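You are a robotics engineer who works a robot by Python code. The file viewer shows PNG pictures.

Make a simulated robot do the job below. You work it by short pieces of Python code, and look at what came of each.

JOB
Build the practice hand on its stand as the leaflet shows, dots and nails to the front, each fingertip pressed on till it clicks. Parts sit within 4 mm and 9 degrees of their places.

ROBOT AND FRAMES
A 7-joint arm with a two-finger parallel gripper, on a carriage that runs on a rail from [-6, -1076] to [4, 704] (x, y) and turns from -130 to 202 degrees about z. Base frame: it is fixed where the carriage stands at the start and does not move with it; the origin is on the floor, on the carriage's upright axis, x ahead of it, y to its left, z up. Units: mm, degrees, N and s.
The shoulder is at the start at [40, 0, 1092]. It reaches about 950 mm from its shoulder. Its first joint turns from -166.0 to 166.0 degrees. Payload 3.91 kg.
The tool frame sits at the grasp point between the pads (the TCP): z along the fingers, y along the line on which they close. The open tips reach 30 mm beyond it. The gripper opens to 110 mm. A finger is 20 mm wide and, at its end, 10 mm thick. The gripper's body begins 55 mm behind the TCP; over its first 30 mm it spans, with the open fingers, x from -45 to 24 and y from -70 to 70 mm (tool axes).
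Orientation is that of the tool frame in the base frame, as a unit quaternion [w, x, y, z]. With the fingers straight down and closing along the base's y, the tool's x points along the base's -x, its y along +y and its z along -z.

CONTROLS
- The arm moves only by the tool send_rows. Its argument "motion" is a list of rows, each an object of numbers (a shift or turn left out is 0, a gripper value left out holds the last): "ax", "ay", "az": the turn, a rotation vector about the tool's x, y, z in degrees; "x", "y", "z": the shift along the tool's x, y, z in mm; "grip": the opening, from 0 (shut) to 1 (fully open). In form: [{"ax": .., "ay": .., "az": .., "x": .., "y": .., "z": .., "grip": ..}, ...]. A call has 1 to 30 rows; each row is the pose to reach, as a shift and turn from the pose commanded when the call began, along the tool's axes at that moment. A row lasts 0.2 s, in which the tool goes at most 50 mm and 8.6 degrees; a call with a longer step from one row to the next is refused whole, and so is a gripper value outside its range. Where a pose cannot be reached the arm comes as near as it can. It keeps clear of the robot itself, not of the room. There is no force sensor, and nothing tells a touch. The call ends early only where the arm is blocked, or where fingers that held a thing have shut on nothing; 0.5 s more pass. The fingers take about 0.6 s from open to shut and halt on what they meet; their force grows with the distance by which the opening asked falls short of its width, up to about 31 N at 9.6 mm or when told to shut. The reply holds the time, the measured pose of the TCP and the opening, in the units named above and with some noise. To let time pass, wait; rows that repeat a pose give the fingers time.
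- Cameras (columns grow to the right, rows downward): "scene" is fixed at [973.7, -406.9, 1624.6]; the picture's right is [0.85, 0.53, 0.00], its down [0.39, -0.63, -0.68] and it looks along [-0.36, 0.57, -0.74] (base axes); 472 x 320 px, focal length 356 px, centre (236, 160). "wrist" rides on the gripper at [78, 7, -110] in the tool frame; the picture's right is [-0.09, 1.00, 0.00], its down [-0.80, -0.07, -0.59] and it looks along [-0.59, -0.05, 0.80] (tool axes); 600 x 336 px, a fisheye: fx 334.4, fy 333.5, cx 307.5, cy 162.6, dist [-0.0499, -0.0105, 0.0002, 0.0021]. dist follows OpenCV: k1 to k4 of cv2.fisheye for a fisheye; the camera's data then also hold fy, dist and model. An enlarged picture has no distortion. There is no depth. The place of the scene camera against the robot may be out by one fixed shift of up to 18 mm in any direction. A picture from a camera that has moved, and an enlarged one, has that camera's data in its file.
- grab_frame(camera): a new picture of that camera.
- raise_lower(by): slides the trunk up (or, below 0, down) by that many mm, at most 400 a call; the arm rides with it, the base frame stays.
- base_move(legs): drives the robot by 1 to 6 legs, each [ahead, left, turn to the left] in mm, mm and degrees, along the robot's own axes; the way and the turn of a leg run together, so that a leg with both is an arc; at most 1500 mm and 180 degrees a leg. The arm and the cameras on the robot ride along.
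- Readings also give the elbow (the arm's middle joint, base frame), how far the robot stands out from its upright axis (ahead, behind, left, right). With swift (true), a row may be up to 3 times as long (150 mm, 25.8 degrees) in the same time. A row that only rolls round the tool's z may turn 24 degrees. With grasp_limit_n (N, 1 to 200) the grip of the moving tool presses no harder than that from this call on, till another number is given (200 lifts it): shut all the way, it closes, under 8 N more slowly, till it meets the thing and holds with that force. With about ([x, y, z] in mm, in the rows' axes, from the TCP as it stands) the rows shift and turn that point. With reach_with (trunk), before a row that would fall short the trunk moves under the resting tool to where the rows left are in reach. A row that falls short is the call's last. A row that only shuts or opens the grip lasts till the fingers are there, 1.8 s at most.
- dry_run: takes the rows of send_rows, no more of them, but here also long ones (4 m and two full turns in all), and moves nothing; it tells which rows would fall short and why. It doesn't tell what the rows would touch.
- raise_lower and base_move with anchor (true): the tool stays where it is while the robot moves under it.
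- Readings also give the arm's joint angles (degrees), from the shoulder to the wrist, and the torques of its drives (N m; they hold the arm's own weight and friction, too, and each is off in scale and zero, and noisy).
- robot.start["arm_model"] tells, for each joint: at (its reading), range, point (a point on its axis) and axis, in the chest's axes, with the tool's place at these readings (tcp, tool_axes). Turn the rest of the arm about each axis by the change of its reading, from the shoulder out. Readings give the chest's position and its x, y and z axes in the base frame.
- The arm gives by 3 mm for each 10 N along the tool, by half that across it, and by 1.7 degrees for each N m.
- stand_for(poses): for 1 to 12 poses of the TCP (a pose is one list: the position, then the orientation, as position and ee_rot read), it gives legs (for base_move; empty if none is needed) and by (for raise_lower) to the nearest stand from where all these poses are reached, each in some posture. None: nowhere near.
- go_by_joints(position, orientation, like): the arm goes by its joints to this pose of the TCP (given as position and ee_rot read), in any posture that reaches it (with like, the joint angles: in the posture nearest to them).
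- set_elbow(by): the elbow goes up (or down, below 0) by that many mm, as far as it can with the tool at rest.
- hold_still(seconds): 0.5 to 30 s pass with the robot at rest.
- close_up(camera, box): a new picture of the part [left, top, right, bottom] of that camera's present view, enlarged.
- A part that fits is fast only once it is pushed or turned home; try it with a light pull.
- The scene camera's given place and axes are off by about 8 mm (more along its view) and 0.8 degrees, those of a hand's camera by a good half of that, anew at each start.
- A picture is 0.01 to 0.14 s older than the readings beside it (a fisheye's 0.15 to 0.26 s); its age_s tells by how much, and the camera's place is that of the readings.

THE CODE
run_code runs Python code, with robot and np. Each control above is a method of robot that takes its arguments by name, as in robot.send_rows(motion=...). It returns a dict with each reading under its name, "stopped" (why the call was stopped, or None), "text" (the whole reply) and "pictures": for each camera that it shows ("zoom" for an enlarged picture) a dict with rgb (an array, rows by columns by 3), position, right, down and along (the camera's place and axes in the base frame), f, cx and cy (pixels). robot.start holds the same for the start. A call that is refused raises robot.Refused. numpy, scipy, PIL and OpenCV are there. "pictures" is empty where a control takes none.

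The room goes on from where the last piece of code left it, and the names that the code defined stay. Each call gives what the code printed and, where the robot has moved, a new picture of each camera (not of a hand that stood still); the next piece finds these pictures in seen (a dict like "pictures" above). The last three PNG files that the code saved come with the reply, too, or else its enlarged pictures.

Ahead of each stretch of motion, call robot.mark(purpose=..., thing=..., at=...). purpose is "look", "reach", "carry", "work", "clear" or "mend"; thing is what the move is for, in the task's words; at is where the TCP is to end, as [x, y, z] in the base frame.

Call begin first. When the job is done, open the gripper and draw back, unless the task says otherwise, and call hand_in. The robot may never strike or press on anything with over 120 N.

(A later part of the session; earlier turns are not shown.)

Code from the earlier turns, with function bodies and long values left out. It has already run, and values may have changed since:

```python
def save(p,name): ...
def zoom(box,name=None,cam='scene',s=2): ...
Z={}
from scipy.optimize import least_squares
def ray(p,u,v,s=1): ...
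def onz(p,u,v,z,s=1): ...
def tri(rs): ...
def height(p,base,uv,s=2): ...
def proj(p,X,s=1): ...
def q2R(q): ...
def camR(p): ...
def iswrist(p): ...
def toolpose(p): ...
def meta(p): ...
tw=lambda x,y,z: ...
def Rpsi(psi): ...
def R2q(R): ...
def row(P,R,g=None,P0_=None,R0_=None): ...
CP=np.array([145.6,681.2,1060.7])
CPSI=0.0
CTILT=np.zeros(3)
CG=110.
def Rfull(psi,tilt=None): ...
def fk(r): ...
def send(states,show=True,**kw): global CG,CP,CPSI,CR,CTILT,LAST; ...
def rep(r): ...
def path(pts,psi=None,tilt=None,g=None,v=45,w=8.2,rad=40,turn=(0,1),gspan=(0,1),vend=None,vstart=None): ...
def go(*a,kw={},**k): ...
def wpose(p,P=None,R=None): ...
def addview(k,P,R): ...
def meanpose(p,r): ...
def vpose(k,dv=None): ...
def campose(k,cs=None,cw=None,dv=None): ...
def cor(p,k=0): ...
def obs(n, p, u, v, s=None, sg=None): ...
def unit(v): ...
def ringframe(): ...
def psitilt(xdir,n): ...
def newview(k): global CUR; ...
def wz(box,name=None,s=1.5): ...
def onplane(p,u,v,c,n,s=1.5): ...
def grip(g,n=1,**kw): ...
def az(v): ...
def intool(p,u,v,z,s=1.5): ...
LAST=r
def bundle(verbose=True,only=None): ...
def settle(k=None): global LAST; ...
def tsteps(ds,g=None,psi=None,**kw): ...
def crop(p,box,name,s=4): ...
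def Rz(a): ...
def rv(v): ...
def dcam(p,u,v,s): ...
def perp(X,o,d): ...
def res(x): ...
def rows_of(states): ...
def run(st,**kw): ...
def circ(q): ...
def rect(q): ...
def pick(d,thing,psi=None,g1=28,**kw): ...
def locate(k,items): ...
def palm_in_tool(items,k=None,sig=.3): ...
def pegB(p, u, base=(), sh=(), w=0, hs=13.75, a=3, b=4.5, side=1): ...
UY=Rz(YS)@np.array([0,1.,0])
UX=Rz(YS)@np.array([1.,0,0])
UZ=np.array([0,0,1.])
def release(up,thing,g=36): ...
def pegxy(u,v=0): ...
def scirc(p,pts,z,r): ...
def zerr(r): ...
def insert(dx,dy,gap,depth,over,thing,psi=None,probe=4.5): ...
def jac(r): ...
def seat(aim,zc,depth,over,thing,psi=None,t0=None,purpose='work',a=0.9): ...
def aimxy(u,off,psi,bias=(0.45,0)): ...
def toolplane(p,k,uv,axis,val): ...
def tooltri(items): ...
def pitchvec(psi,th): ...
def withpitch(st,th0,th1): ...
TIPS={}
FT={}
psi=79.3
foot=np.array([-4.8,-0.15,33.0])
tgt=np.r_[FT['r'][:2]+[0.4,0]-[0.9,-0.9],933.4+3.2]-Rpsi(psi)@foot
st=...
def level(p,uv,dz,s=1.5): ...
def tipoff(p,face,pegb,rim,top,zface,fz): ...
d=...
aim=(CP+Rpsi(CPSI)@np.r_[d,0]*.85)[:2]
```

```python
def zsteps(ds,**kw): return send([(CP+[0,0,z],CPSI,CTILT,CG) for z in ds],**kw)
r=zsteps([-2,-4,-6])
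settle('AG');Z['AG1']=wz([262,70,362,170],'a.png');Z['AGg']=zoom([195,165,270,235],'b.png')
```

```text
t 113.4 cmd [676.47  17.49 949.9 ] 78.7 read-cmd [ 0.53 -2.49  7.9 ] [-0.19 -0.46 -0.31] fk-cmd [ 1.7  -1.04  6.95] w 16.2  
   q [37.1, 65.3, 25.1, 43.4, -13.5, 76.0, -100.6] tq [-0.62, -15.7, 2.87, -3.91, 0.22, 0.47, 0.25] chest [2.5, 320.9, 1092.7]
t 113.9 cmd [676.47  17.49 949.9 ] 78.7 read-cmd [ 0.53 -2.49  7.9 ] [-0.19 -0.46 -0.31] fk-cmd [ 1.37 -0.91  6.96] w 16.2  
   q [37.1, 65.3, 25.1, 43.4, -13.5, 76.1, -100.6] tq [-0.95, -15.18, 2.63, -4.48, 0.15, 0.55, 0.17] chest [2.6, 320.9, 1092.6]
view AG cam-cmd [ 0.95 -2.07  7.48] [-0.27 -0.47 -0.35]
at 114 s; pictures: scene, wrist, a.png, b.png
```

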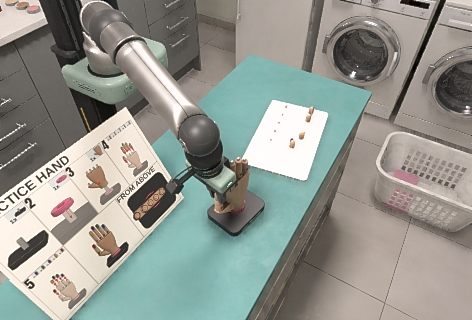

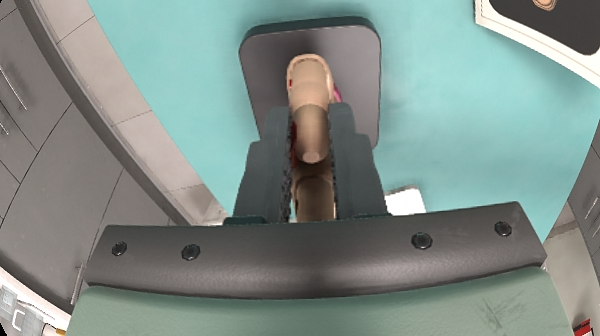

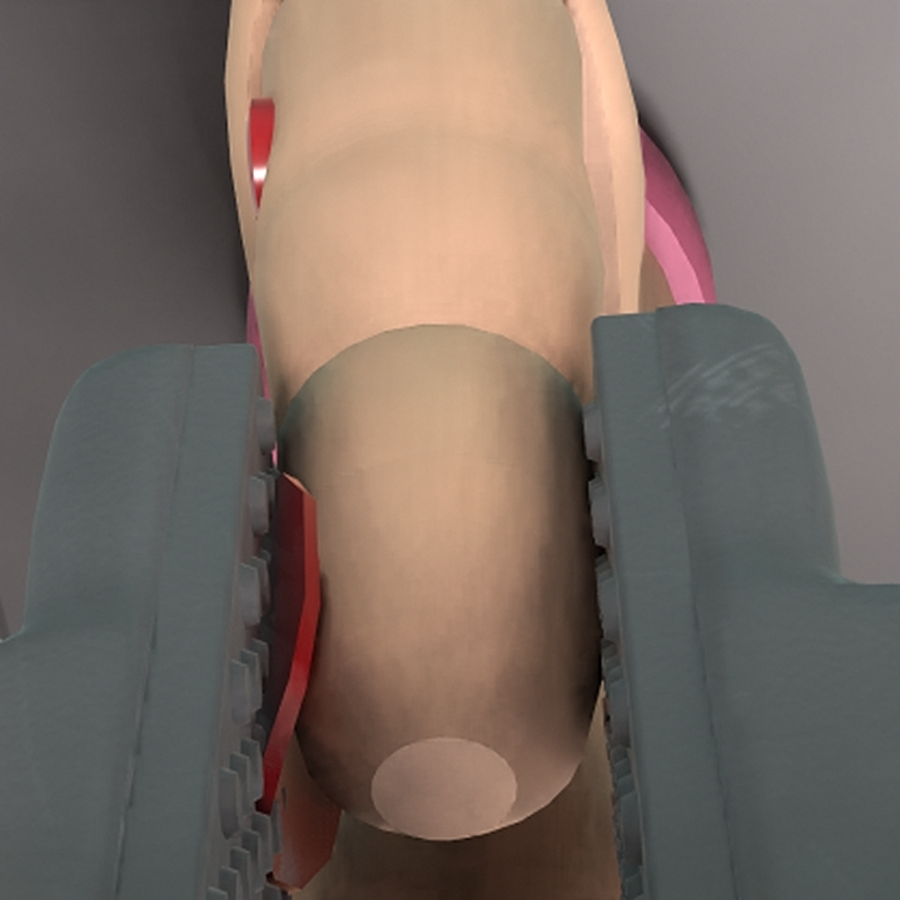

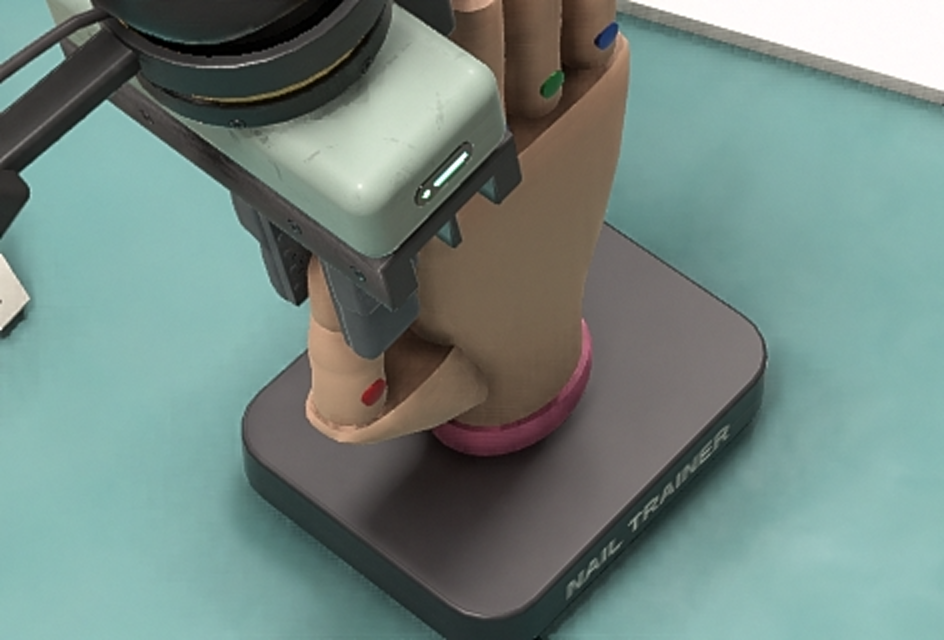

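```python
r=zsteps([5,9,12.5])
settle('AH');Z['AH1']=wz([255,40,370,170],'a.png');Z['AHg']=zoom([200,180,245,212],'b.png')
```

```text
t 114.8 cmd [676.47  17.49 962.4 ] 78.7 read-cmd [-0.57 -1.89  0.1 ] [-0.14  0.01 -0.11] fk-cmd [ 1.24 -0.2   0.33] w 16.2  
   q [36.9, 65.2, 25.1, 42.6, -13.4, 77.3, -100.6] tq [-0.03, -22.43, 3.9, -10.58, 0.32, 0.15, 0.23] chest [2.3, 320.0, 1092.4]
t 115.3 cmd [676.47  17.49 962.4 ] 78.7 read-cmd [-0.57 -1.89  0.2 ] [-0.14  0.01 -0.11] fk-cmd [ 1.06 -0.06 -0.88] w 16.2  
   q [36.9, 65.3, 25.1, 42.6, -13.4, 77.3, -100.6] tq [0.06, -22.6, 3.79, -10.03, 0.29, 0.01, 0.21] chest [2.3, 320.0, 1092.5]
view AH cam-cmd [ 0.26 -2.08 -0.01] [-0.07 -0.   -0.22]
at 115 s; pictures: scene, wrist, a.png, b.png
```

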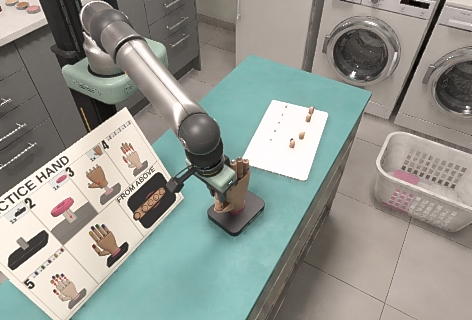

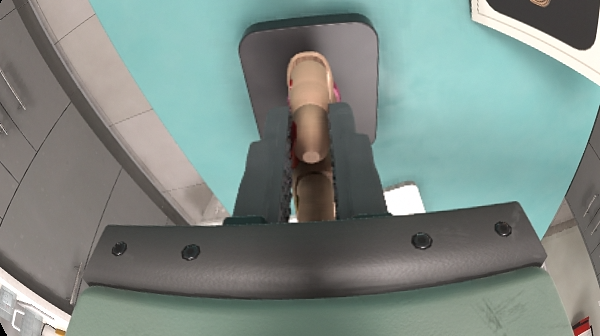

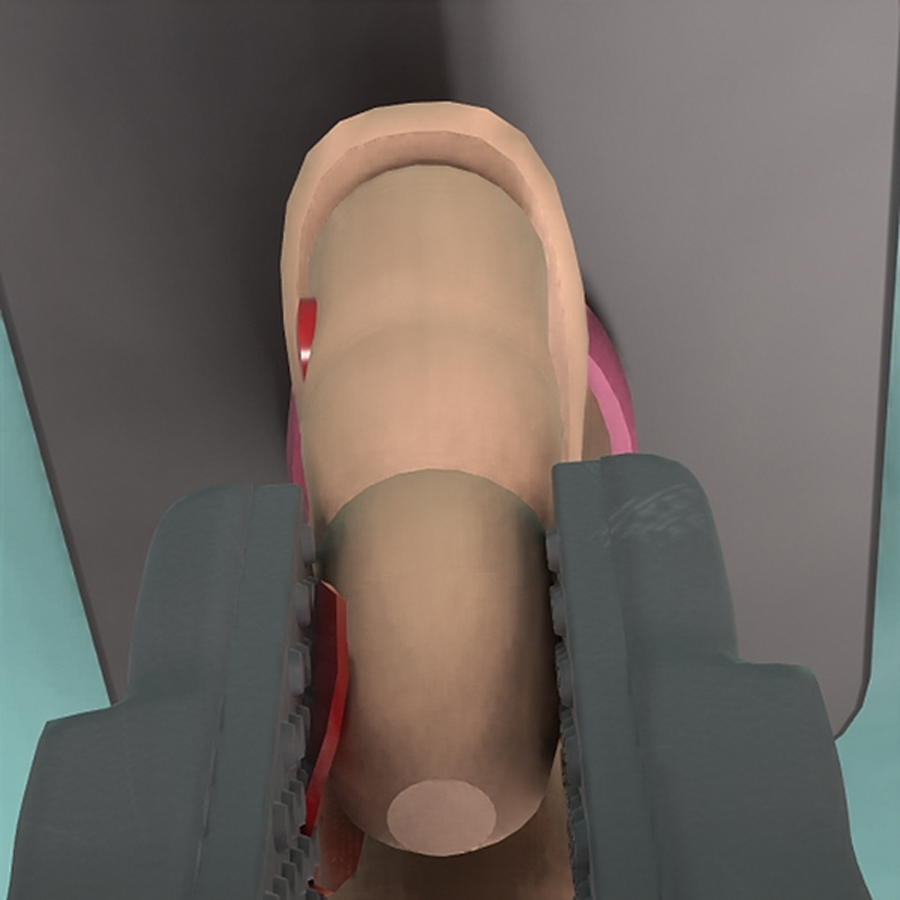

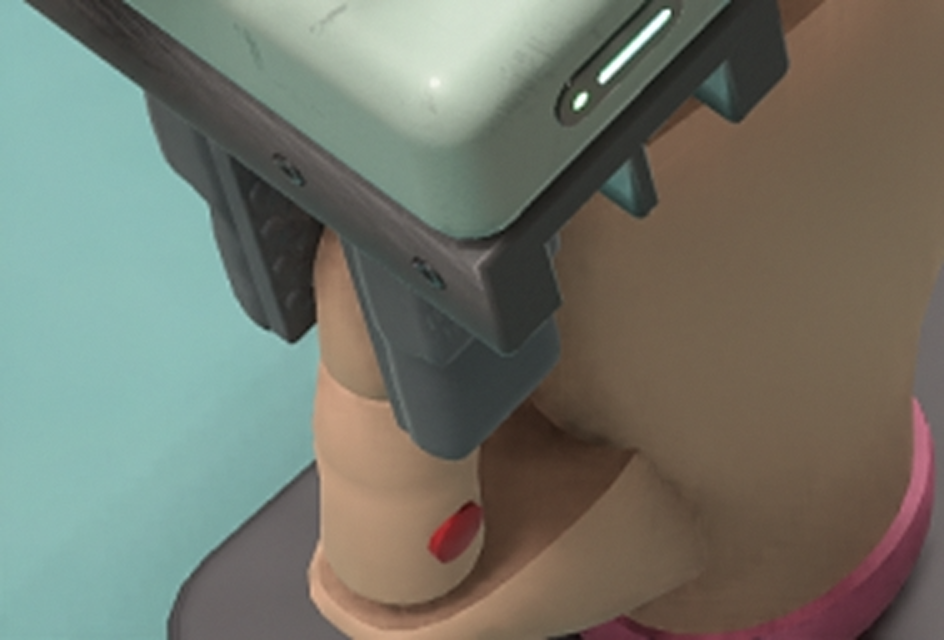

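```python
def setdown(z,thing,g=36):
    r=send([(np.r_[CP[:2],zz],CPSI,CTILT,0) for zz in ((CP[2]+z)/2,z)])
    robot.mark(purpose='clear',thing=thing,at=list(CP+[0,0,40]))
    return send([(CP+[0,0,.5],CPSI,CTILT,g)]*2,show=False)
setdown(956.8,'red fingertip')
for k in ('tg','tp','ty'): TIPS[k]=TIPS[k]+[0.9,0.5,0]
tgt=np.r_[TIPS['tg'][:2]+[-0.7,0.5],806+35.5]
robot.mark(purpose='reach',thing='green fingertip',at=list(tgt))
st=withpitch(path([CP+UZ*42,[590,18,1000],[605,170,995],tgt+[-8,-40,85],tgt+[0,0,52],tgt],psi=98.4,g=30,turn=(.4,.8),gspan=(.5,.8),rad=[9,55,70,35,20],vstart=8,vend=2),10,0);st.append(st[-1][:3]+(0,))
r=run(st)
newview('AI');Z['AI1']=wz([262,70,362,170],'a.png');Z['AI2']=wz([268,8,340,80],'b.png',s=1);Z['AIg']=zoom([200,150,270,215],'c.png')
```

```text
t 116.1 cmd [676.47  17.49 956.8 ] 78.7 read-cmd [ 0.03 -3.09  1.6 ] [ 0.01 -0.16 -0.21] fk-cmd [ 0.34 -0.48  1.93] w 16.2  
   q [37.1, 65.2, 25.1, 43.3, -13.4, 76.6, -100.7] tq [0.55, -20.96, 3.45, -9.26, 0.08, 0.29, 0.19] chest [2.3, 320.1, 1092.5]
t 121.6 cmd [713.05 533.56 841.5 ] 98.4 read-cmd [ 0.45 -1.96 -0.2 ] [-0.01  0.16  0.11] fk-cmd [ 0.37 -0.77 -1.12] w 16.0  
   q [-8.4, 72.1, 23.5, 48.3, -25.0, 63.6, -70.8] tq [-0.14, -22.73, 4.29, -9.09, 0.19, -0.02, 0.22] chest [2.3, 320.0, 1092.6]
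view AI cam-cmd [ 1.25 -1.79 -1.29] [-0.01  0.24 -0.02]
at 122 s; pictures: scene, wrist, a.png, b.png, c.png
```

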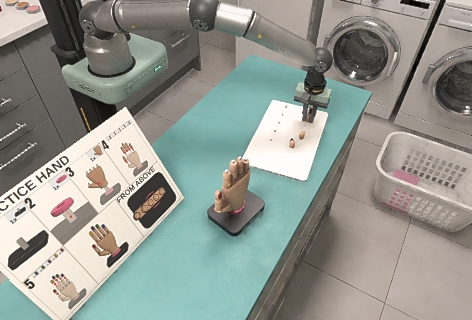

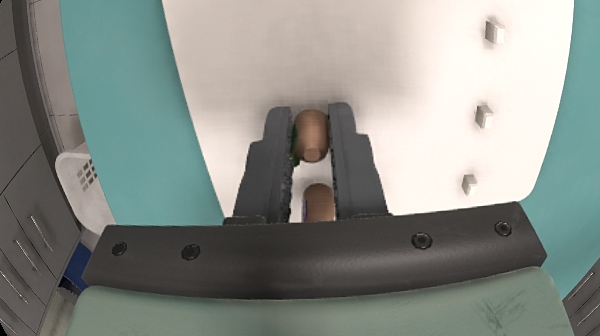

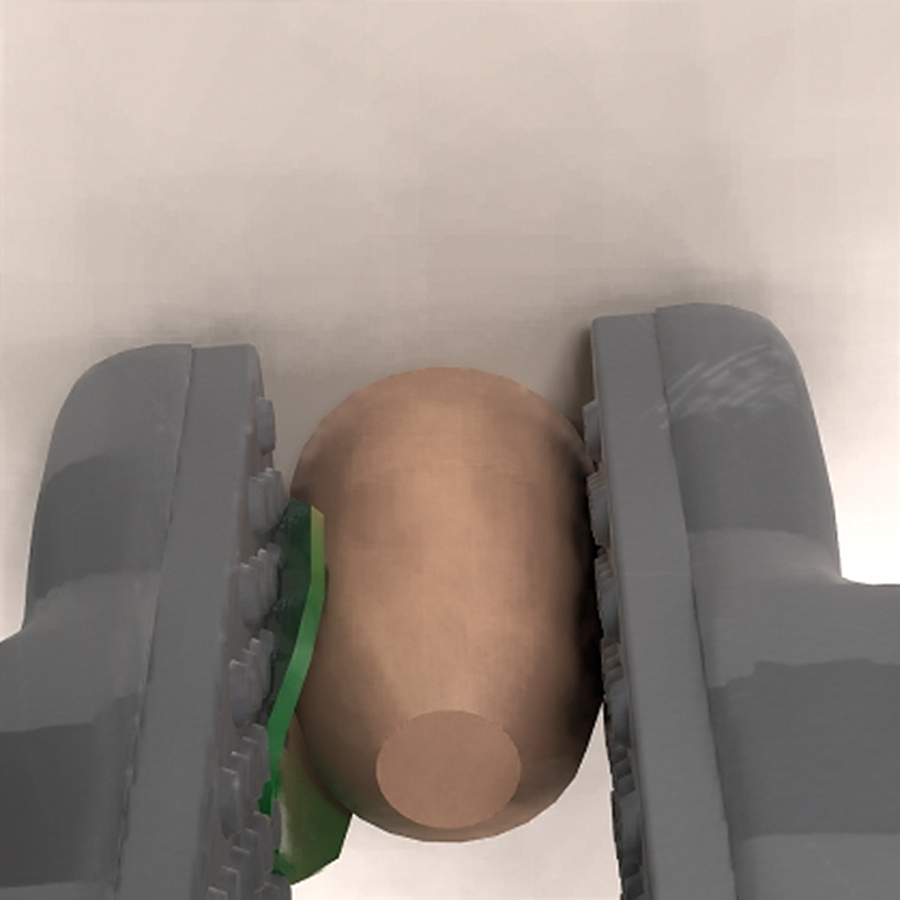

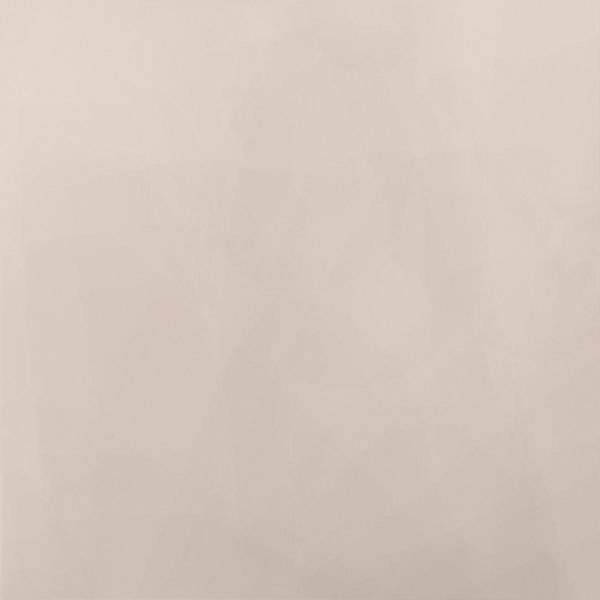

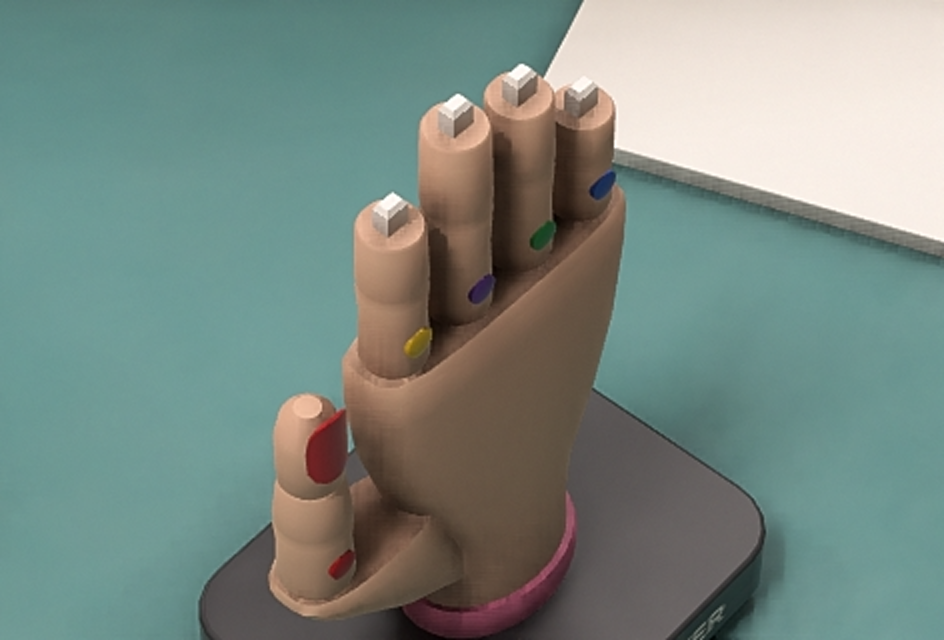

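```python
rim=[(300,452),(335,407),(385,377),(438,367),(495,374),(547,403),(585,445)];top=(449,769)
print(vpose('AI')[0][2]-806.2)
for fz in (33,34,35,36): print(fz,circ([level(Z['AI1'],uv,fz) for uv in rim]),level(Z['AI1'],top,fz-26),np.linalg.norm(level(Z['AI1'],(377,773),fz-26)-level(Z['AI1'],(521,765),fz-26)).round(2))
fz=34.3;f=circ([level(Z['AI1'],uv,fz) for uv in rim]);foot=np.r_[f[0]+[f[1]-8.4,-0.2],fz]
psi=79.2;ZF=1009.6
tgt=np.r_[FT['g'][:2]-[0.9,-1.0],ZF+3.5]-Rpsi(psi)@foot;print(tgt)
robot.mark(purpose='carry',thing='green fingertip',at=list(tgt-[0,0,11]))
r=run(path([CP+[0,0,70],np.r_[pegxy(120),tgt[2]+14],tgt+[0,0,12],tgt],psi=psi,turn=(.1,.8),rad=[45,60,12],vstart=5,vend=3))
settle('AJ');Z['AJ1']=wz([262,70,362,170],'a.png');Z['AJg']=zoom([210,140,265,180],'b.png')
```

```text
34.55433366047987
33 (array([-2.48,  0.21]), 8.5) [-1.8   0.27  7.  ] 6.86
34 (array([-3.05,  0.17]), 8.56) [-2.51  0.23  8.  ] 6.92
35 (array([-3.63,  0.13]), 8.62) [-3.21  0.18  9.  ] 6.98
36 (array([-4.2,  0.1]), 8.68) [-3.91  0.14 10.  ] 7.04
[ 692.01   93.19 1047.4 ]
t 125.1 cmd [ 692.01   93.19 1047.4 ] 79.2 read-cmd [ 1.09 -5.39 -0.4 ] [-0.18 -0.15  0.25] fk-cmd [ 2.04 -4.14 -1.18] w 16.1  
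   q [28.3, 55.7, 22.6, 46.8, -18.8, 80.1, -91.2] tq [-0.53, -21.57, 3.43, -9.96, 0.05, -0.12, 0.22] chest [2.3, 320.1, 1092.7]
t 125.6 cmd [ 692.01   93.19 1047.4 ] 79.2 read-cmd [ 1.29 -5.19 -0.2 ] [-0.18 -0.15  0.25] fk-cmd [ 2.04 -4.14 -1.18] w 16.1  
   q [28.3, 55.7, 22.6, 46.8, -18.8, 80.1, -91.2] tq [-0.31, -21.23, 3.58, -10.2, 0.14, 0.02, 0.27] chest [2.3, 320.0, 1092.7]
view AJ cam-cmd [ 2.81 -4.07 -0.72] [-0.02 -0.01  0.14]
at 126 s; pictures: scene, wrist, a.png, b.png
```

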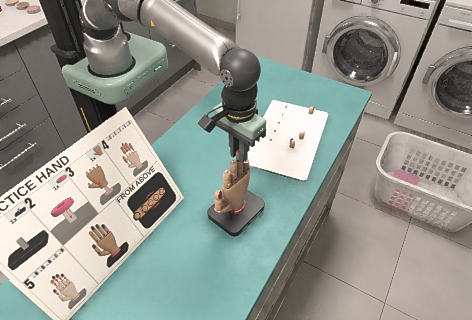

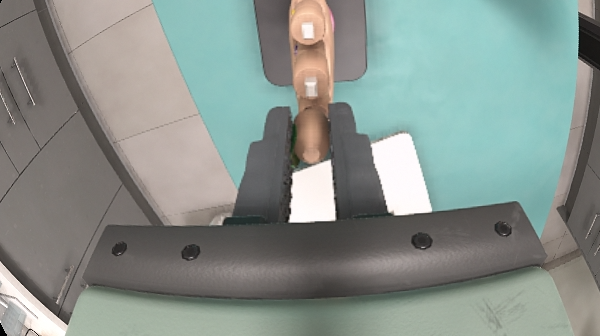

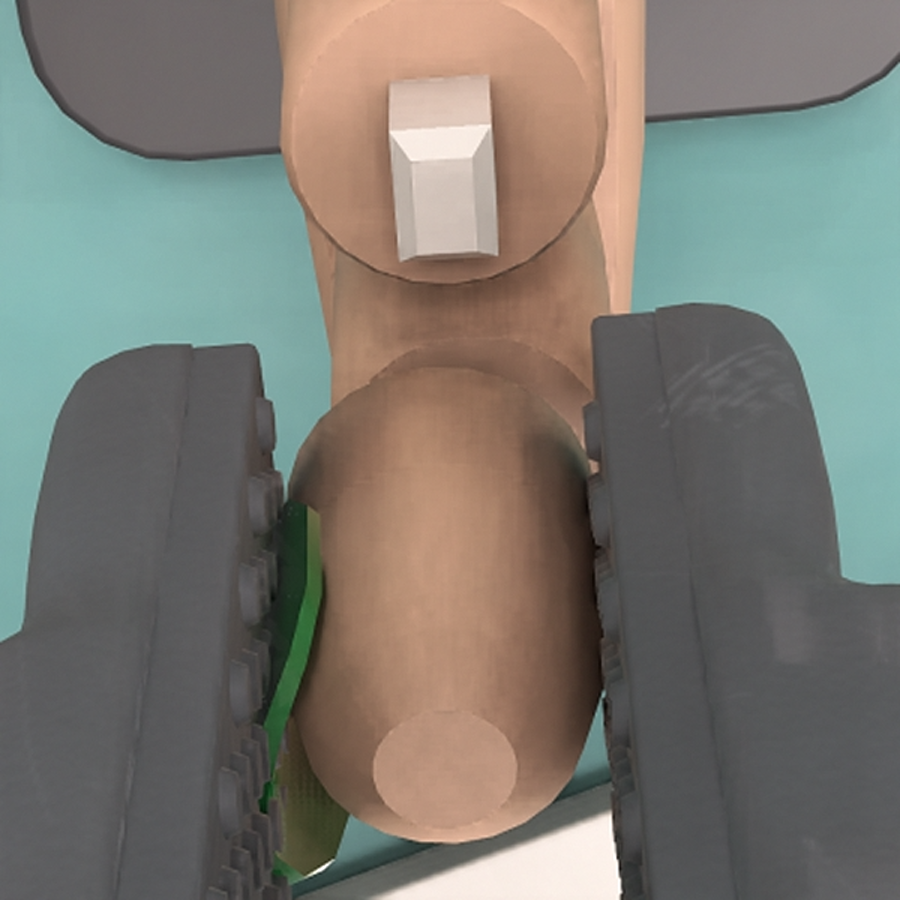

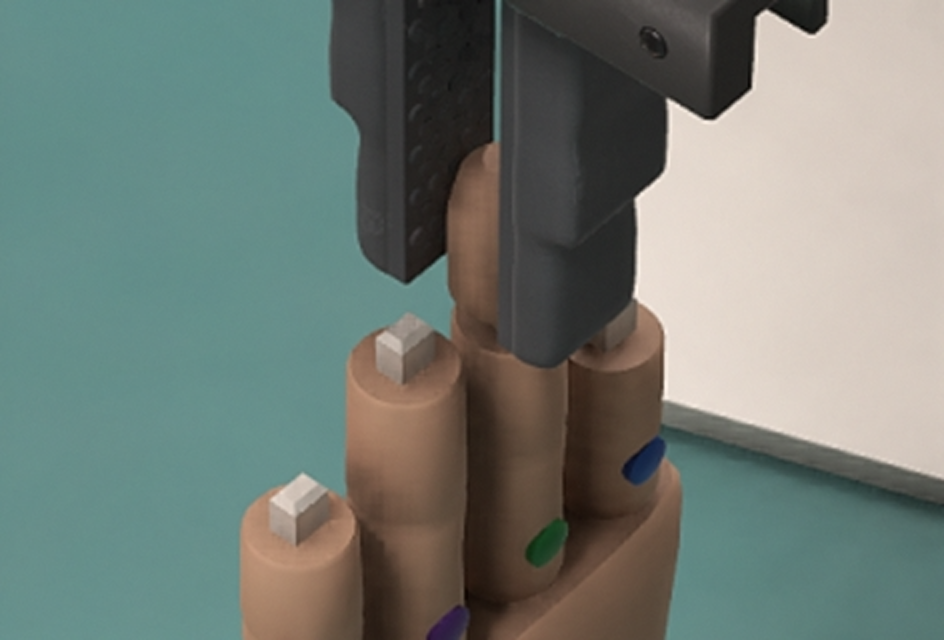

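```python
rim=[(296,454),(331,408),(381,377),(434,367),(491,374),(543,403),(581,445)];top=(445,769)
d=tipoff(Z['AJ1'],[(372,380),(410,355),(465,339),(520,342),(565,365),(590,395)],None,rim,top,ZF-8,fz)
Pv,Rv=vpose('AJ')
for z in (1017,1018,1019): print(z,rect([level(Z['AJ1'],uv,Pv[2]-z+1.7) for uv in [(388,130),(492,124),(498,254),(399,262)]]))
q=np.array([level(Z['AJ1'],uv,Pv[2]-ZF+8)[:2] for uv in [(372,380),(410,355),(465,339),(520,342),(565,365),(590,395)]]);print(least_squares(lambda x:np.linalg.norm(q-x,axis=1)-7.95,[-6,1]).x)
print('expected',Rpsi(CPSI).T@(FT['g']-Pv),Rpsi(CPSI).T@(FT['p']-Pv))
```

```text
dz 44.3 face (array([-5.85,  1.74]), 7.84)
dz 45.3 face (array([-6.4 ,  1.72]), 7.89)
dz 46.3 face (array([-6.95,  1.69]), 7.95)
foot (array([-3.11, -0.19]), 8.54) top [-2.68 -0.01  8.3 ]
offset [-3.54  1.91]
1017 (array([16.47,  1.54, 31.64]), np.float64(7.09), np.float64(5.15), np.float64(0.8))
1018 (array([16.91,  1.57, 30.64]), np.float64(7.04), np.float64(5.11), np.float64(0.8))
1019 (array([17.35,  1.59, 29.64]), np.float64(6.99), np.float64(5.07), np.float64(0.8))
[-6.47  1.71]
expected [-6.39  1.77 37.16] [16.57  1.71 29.55]
at 126 s; pictures: none, as the robot has not moved
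```

```python
def seattip(aim,zc,thing,psi=None,a=0.9,t0=None,purpose='work'):
    psi=CPSI if psi is None else psi
    robot.mark(purpose=purpose,thing=thing,at=[aim[0],aim[1],zc-8])
    t0=np.array(LAST['joint torques']) if t0 is None else np.array(t0)
    seq=[(0,0,1.0),(a,a,-1.4),(-a,a,-2.1),(-a,-a,-2.5),(a,-a,-2.9),(a*.6,a*.6,-3.4),(0,0,-4.6)]
    r=send([(np.r_[aim,zc+z]+UY*u+UX*v,psi,CTILT,CG) for u,v,z in seq])
    dt=np.array(r['joint torques'])-t0;print('probe: z lag',round(zerr(r),2),'dtq',dt[[1,3]])
    if zerr(r)>3.0: print('BLOCKED');return False
    r=zsteps([-3,-6,-9,-12]);print('TCP z',CP[2]+zerr(r),'seated would be',zc-8);return True
aim=(CP+Rpsi(CPSI)@np.r_[d,0]*.85)[:2];ZC=ZF+fz+0.3
ok=seattip(aim,ZC,'green fingertip',psi=78.9)
settle('AK');Z['AK1']=wz([262,70,362,170],'a.png');Z['AKg']=zoom([210,140,265,180],'b.png')
```

```text
t 127.4 cmd [ 690.98   96.45 1039.6 ] 78.9 read-cmd [ 0.62 -0.95  2.6 ] [-0.1  -0.23 -0.1 ] fk-cmd [ 1.27 -0.53  1.63] w 16.1  
   q [28.2, 54.8, 22.5, 49.4, -18.7, 78.4, -89.8] tq [0.09, -18.14, 3.22, -7.82, 0.53, 0.11, 0.25] chest [2.0, 320.0, 1092.8]
probe: z lag 2.11 dtq [3.09 2.38]
t 128.5 cmd [ 690.98   96.45 1027.6 ] 78.9 read-cmd [ 0.62 -1.15  9.6 ] [-0.21 -0.47 -0.18] fk-cmd [ 1.91 -1.36  8.12] w 16.1  
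   q [28.3, 54.9, 22.4, 50.1, -18.8, 77.3, -89.7] tq [-1.02, -12.37, 2.69, -2.83, 0.66, 0.23, 0.23] chest [0.2, 319.1, 1092.1]
TCP z 1036.4612719259244 seated would be 1036.2
t 129.0 cmd [ 690.98   96.45 1027.6 ] 78.9 read-cmd [ 0.62 -1.05  9.6 ] [-0.21 -0.47 -0.18] fk-cmd [ 1.97 -1.02  8.12] w 16.1  
   q [28.3, 54.9, 22.4, 50.1, -18.7, 77.3, -89.7] tq [-0.88, -12.7, 2.18, -2.57, 0.5, 0.18, 0.22] chest [0.2, 319.1, 1092.0]
view AK cam-cmd [ 0.85 -2.19  7.7 ] [-0.19 -0.64 -0.16]
at 129 s; pictures: scene, wrist, a.png, b.png
```

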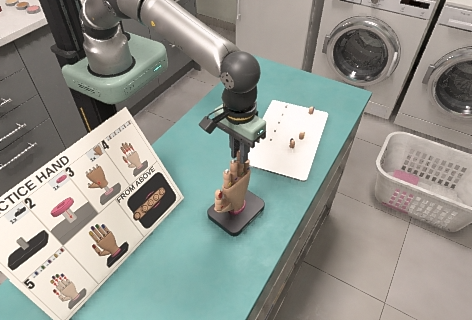

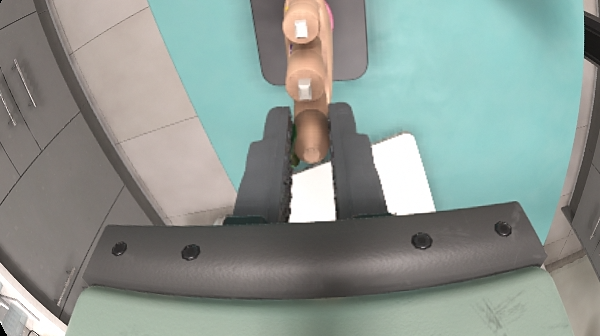

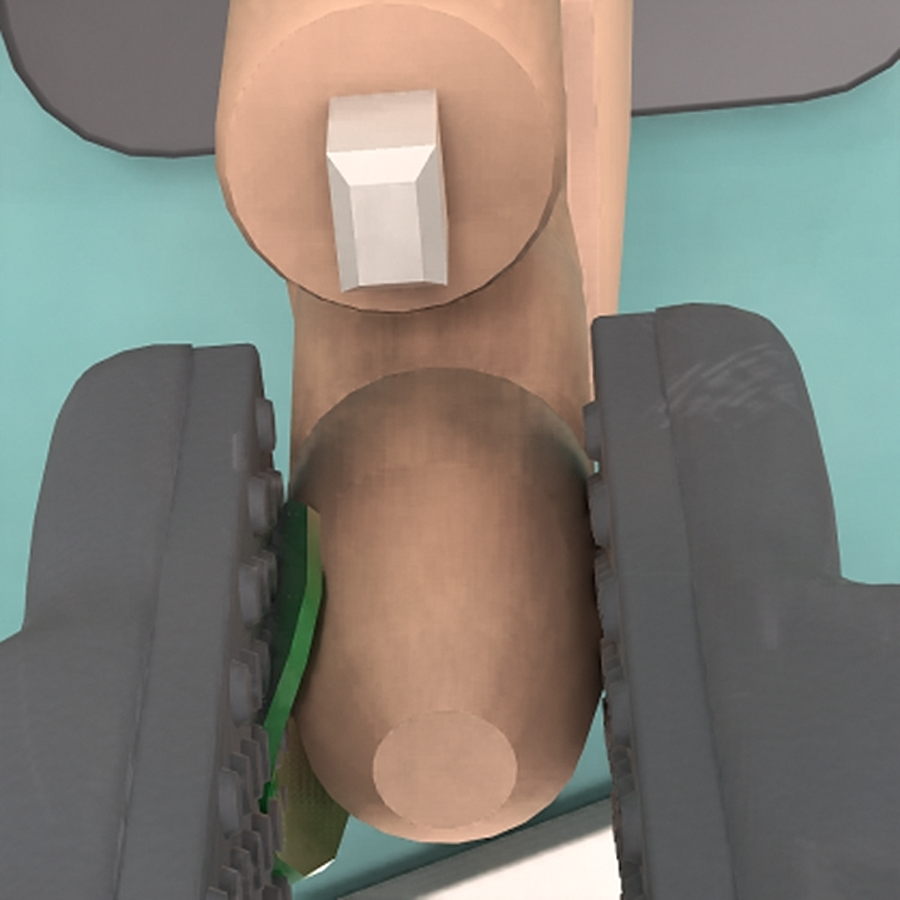

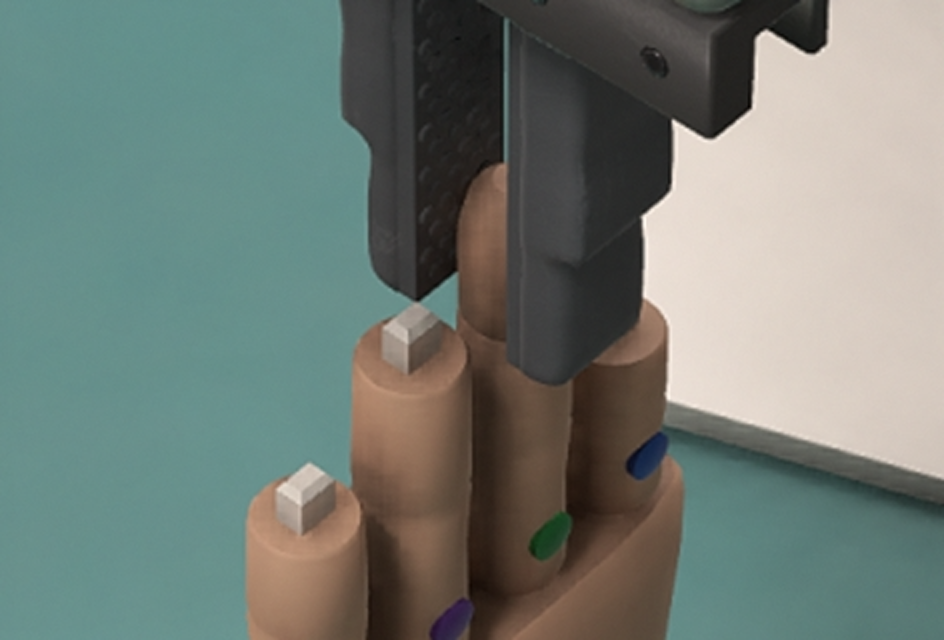

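```python
r=zsteps([5,9,12])
settle('AL');Z['AL1']=wz([262,70,362,170],'a.png',s=1);Z['ALg']=zoom([210,140,265,180],'b.png')
```

```text
t 129.9 cmd [ 690.98   96.45 1039.6 ] 78.9 read-cmd [ 0.82 -2.15 -1.3 ] [-0.18 -0.15 -0.02] fk-cmd [ 0.36 -1.07 -0.91] w 16.1  
   q [28.3, 54.8, 22.4, 49.8, -18.6, 78.1, -89.9] tq [-0.48, -21.48, 4.06, -9.85, 0.44, 0.05, 0.22] chest [2.4, 320.4, 1092.5]
t 130.4 cmd [ 690.98   96.45 1039.6 ] 78.9 read-cmd [ 0.92 -2.15 -1.3 ] [-0.18 -0.15 -0.02] fk-cmd [ 0.36 -1.07 -0.91] w 16.1  
   q [28.3, 54.8, 22.4, 49.8, -18.6, 78.1, -89.9] tq [-0.66, -21.22, 4.02, -10.52, 0.41, 0.07, 0.22] chest [2.5, 320.4, 1092.5]
view AL cam-cmd [ 0.17 -2.14 -0.48] [-0.09 -0.1  -0.06]
at 130 s; pictures: scene, wrist, a.png, b.png
```

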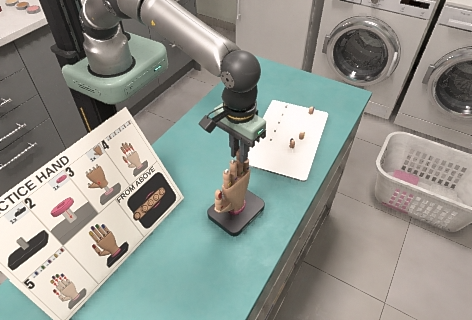

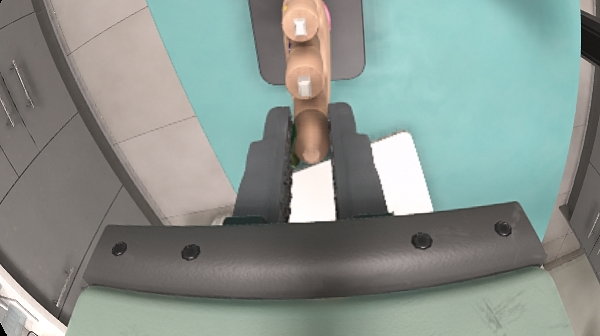

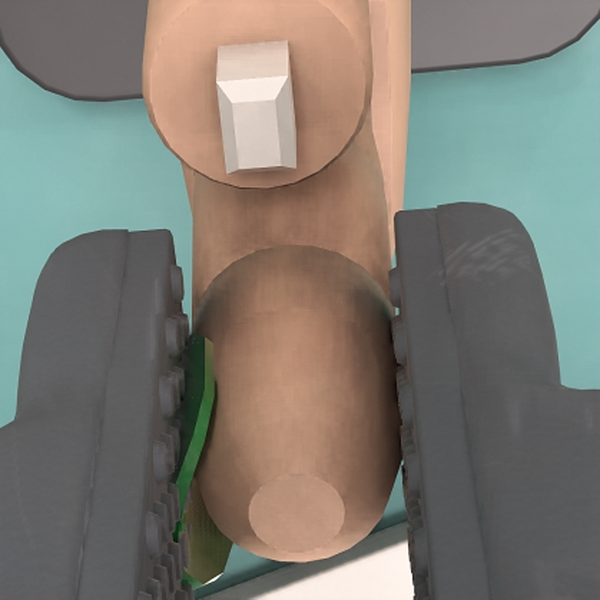

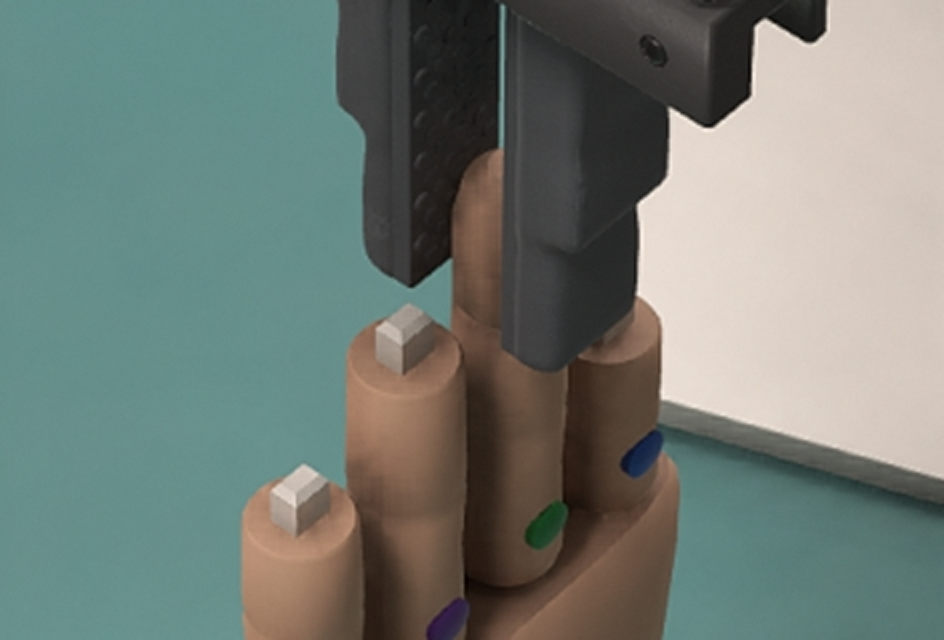

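```python
setdown(1034.8,'green fingertip')
tgt=np.r_[TIPS['tp'][:2]+[-0.8,1.9],806+35.8]
robot.mark(purpose='reach',thing='purple fingertip',at=list(tgt))
st=path([CP+UZ*18+UY*45,tgt+[0,-50,95],tgt+[0,0,52],tgt],psi=100.3,g=30,turn=(.15,.75),gspan=(.5,.8),rad=[25,40,20],vstart=8,vend=2);st.append(st[-1][:3]+(0,))
r=run(st)
newview('AM');Z['AM1']=wz([262,70,362,170],'a.png');Z['AMg']=zoom([200,145,270,215],'c.png')
```

```text
t 131.1 cmd [ 690.98   96.45 1034.8 ] 78.9 read-cmd [ 0.52 -1.65  2.1 ] [-0.1  -0.23 -0.02] fk-cmd [ 1.33 -1.    2.11] w 16.1  
   q [28.3, 54.9, 22.4, 49.9, -18.6, 77.7, -89.9] tq [-0.01, -17.94, 3.32, -7.83, 0.37, 0.02, 0.2] chest [2.2, 320.5, 1092.6]
t 136.0 cmd [705.72 580.07 841.8 ] 100.3 read-cmd [ 0.38 -5.37  1.2 ] [-0.07 -0.09 -0.07] fk-cmd [ 0.43 -3.31 -0.21] w 16.1  
   q [-12.4, 73.7, 24.2, 44.7, -25.7, 65.4, -69.4] tq [-0.25, -23.21, 4.15, -9.11, 0.13, -0.09, 0.25] chest [2.5, 320.4, 1092.7]
view AM cam-cmd [ 0.78 -4.96  0.19] [-0.   -0.05 -0.19]
at 136 s; pictures: scene, wrist, a.png, c.png
```

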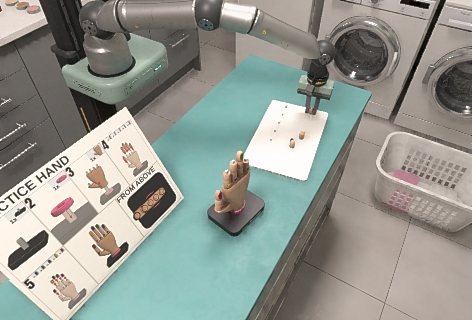

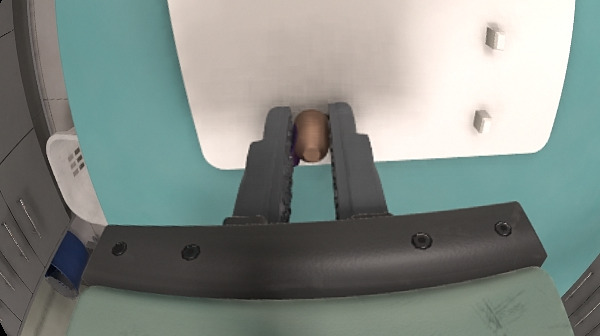

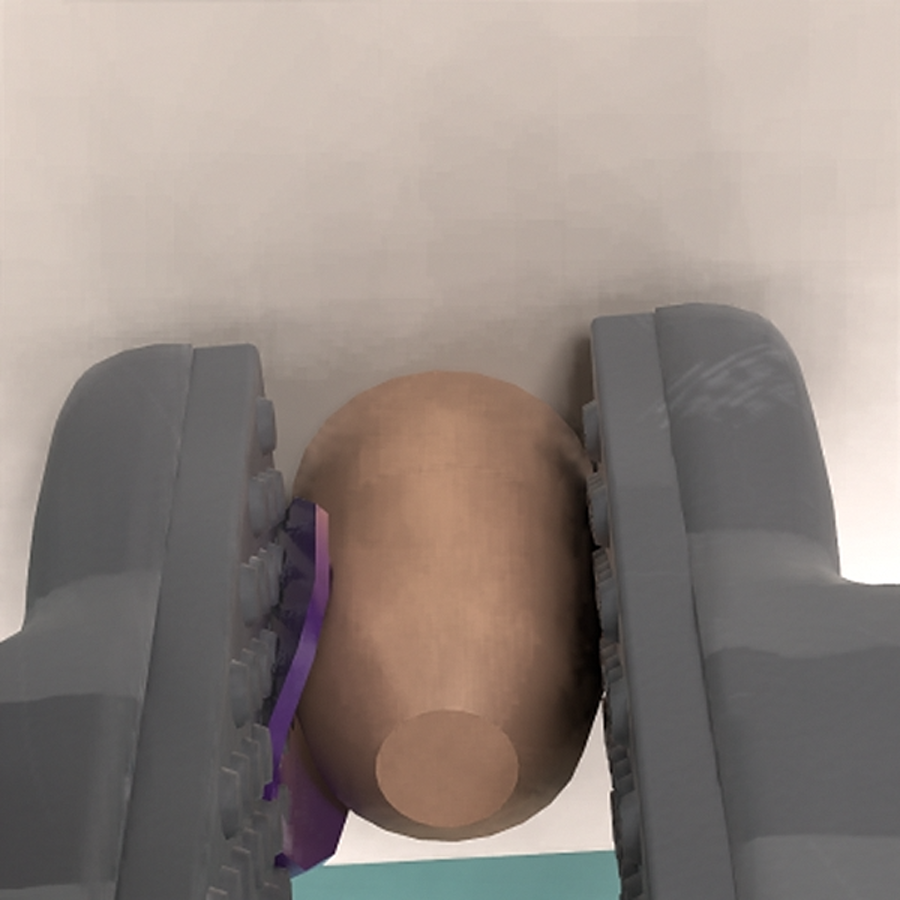

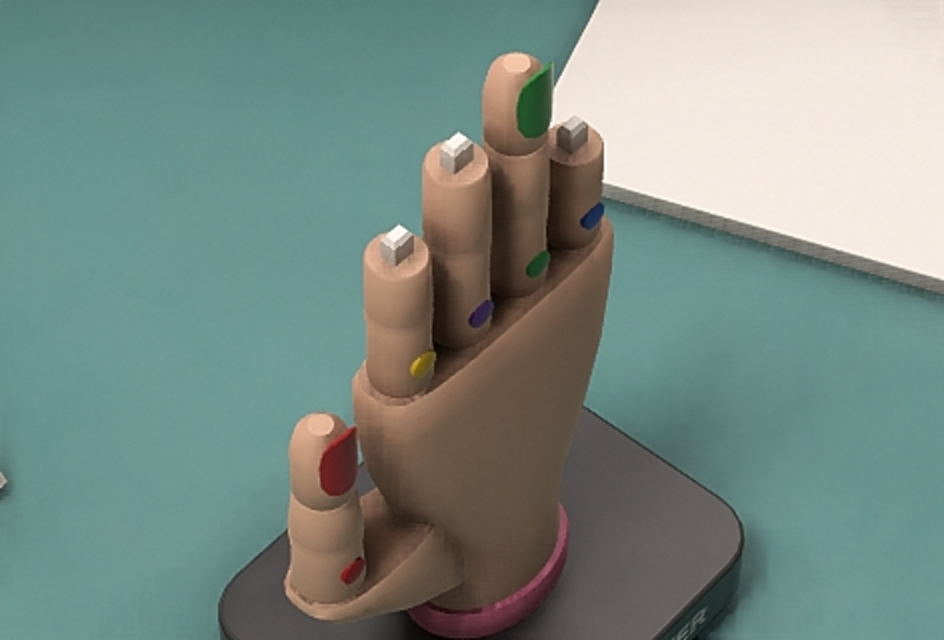

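```python
NV=[('r0',Z['AC1'],1.5,(423,373),(310,136),(325,452)),('g0',Z['AC2'],1.5,(391,415),(297,207),(308,470)),('p0',Z['AC2'],1.5,(435,819),(351,626),(362,860)),('y0',Z['AD2'],1,(304,441),(179,186),(193,545)),
    ('r1',Z['AD1'],1.5,(444,787),(315,498),(331,860)),('g1',Z['AI1'],1.5,(449,769),(323,514),(340,860)),('p1',Z['AM1'],1.5,(447,768),(328,511),(335,855))]
def nailfit(NV,zt=None):
    pre=[]
    for n_,p,s,t_,a_,b_ in NV:
        pc=cor(p);z=832.8 if not zt or n_ not in zt else zt[n_];pre.append((onz(pc,*t_,z,s),ray(pc,*a_,s),ray(pc,*b_,s)))
    def res(x):
        out=[]
        for i,(c,ra,rb) in enumerate(pre):
            R=Rz(x[6+i]);out+=[perp(c+R@x[:3],*ra)/.08,perp(c+R@x[3:6],*rb)/.08]
        return np.r_[np.concatenate(out),(x[6:10].mean()-9.7)/.1]
    s_=least_squares(res,np.r_[6,-6,-17,6,6,-2,[9.7]*len(NV)]);print(s_.x[:6],'maxres',np.abs(s_.fun).max()*.08)
    return {n_[0]:round(float(v),1) for n_,v in zip(NV,s_.x[6:])}
print(nailfit(NV))
rim=[(300,455),(335,410),(385,381),(438,371),(495,378),(547,407),(585,449)];top=(447,768)
print(vpose('AM')[0][2]-806.2)
for fz in (34,35,36,37): print(fz,circ([level(Z['AM1'],uv,fz) for uv in rim]),level(Z['AM1'],top,fz-26),np.linalg.norm(level(Z['AM1'],(376,772),fz-26)-level(Z['AM1'],(518,764),fz-26)).round(2))
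for n_,z,uv in [('y',1001.8,(398,234)),('p',1018,(458,140)),('b',988,(573,124))]:
    FT[n_]=onz(cor(Z['AMg']),*uv,z,2);print(n_,FT[n_])
```

```text
[  5.66  -6.13 -14.81   5.99   4.98  -0.22] maxres 0.17939556552993707
{'r0': 9.2, 'g0': 9.9, 'p0': 9.5, 'y0': 10.1, 'r1': 10.1, 'g1': 10.1, 'p1': 9.5}
36.29528152852754
34 (array([-3.28, -0.02]), 8.59) [-2.43  0.09  8.  ] 6.82
35 (array([-3.86, -0.07]), 8.65) [-3.13  0.04  9.  ] 6.88
36 (array([-4.43, -0.11]), 8.71) [-3.83 -0.01 10.  ] 6.94
37 (array([-5.01, -0.15]), 8.78) [-4.53 -0.06 11.  ] 7.0
y [ 685.19   49.76 1001.8 ]
p [ 689.42   72.26 1018.  ]
b [698.11 116.82 988.  ]
at 136 s; pictures: none, as the robot has not moved
```

```python
fz=35.7;foot=np.array([-4.0,-0.15,fz]);psi=79.1;ZF=1018.3
tgt=np.r_[FT['p'][:2]-[0.9,-2.3],ZF+3.5]-Rpsi(psi)@foot;print(tgt)
robot.mark(purpose='carry',thing='purple fingertip',at=list(tgt-[0,0,11]))
r=run(path([CP+[0,0,70],np.r_[pegxy(120),tgt[2]+24],tgt+[0,0,22],tgt],psi=psi,turn=(.1,.8),rad=[45,60,16],vstart=5,vend=3))
settle('AN');Z['AN1']=wz([262,70,362,170],'a.png');Z['ANg']=zoom([210,140,265,180],'b.png')
```

```text
[ 687.62   70.66 1057.5 ]
t 139.9 cmd [ 687.62   70.66 1057.5 ] 79.1 read-cmd [ 2.48 -0.76 -0.8 ] [-0.16  0.02 -0.22] fk-cmd [ 3.19  0.09 -0.18] w 16.1  
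   q [29.1, 56.1, 22.0, 44.0, -18.4, 82.1, -92.9] tq [-0.58, -21.84, 3.03, -10.2, 0.07, -0.09, 0.28] chest [2.4, 320.4, 1092.1]
t 140.4 cmd [ 687.62   70.66 1057.5 ] 79.1 read-cmd [ 2.38 -1.06 -0.4 ] [-0.16  0.02 -0.22] fk-cmd [ 2.84  0.17 -0.18] w 16.1  
   q [29.1, 56.1, 22.0, 44.0, -18.4, 82.2, -93.0] tq [-0.26, -21.82, 3.39, -10.84, 0.11, 0.04, 0.2] chest [2.5, 320.4, 1092.1]
view AN cam-cmd [ 2.61 -1.29 -1.09] [-0.08 -0.04 -0.1 ]
at 140 s; pictures: scene, wrist, a.png, b.png
```

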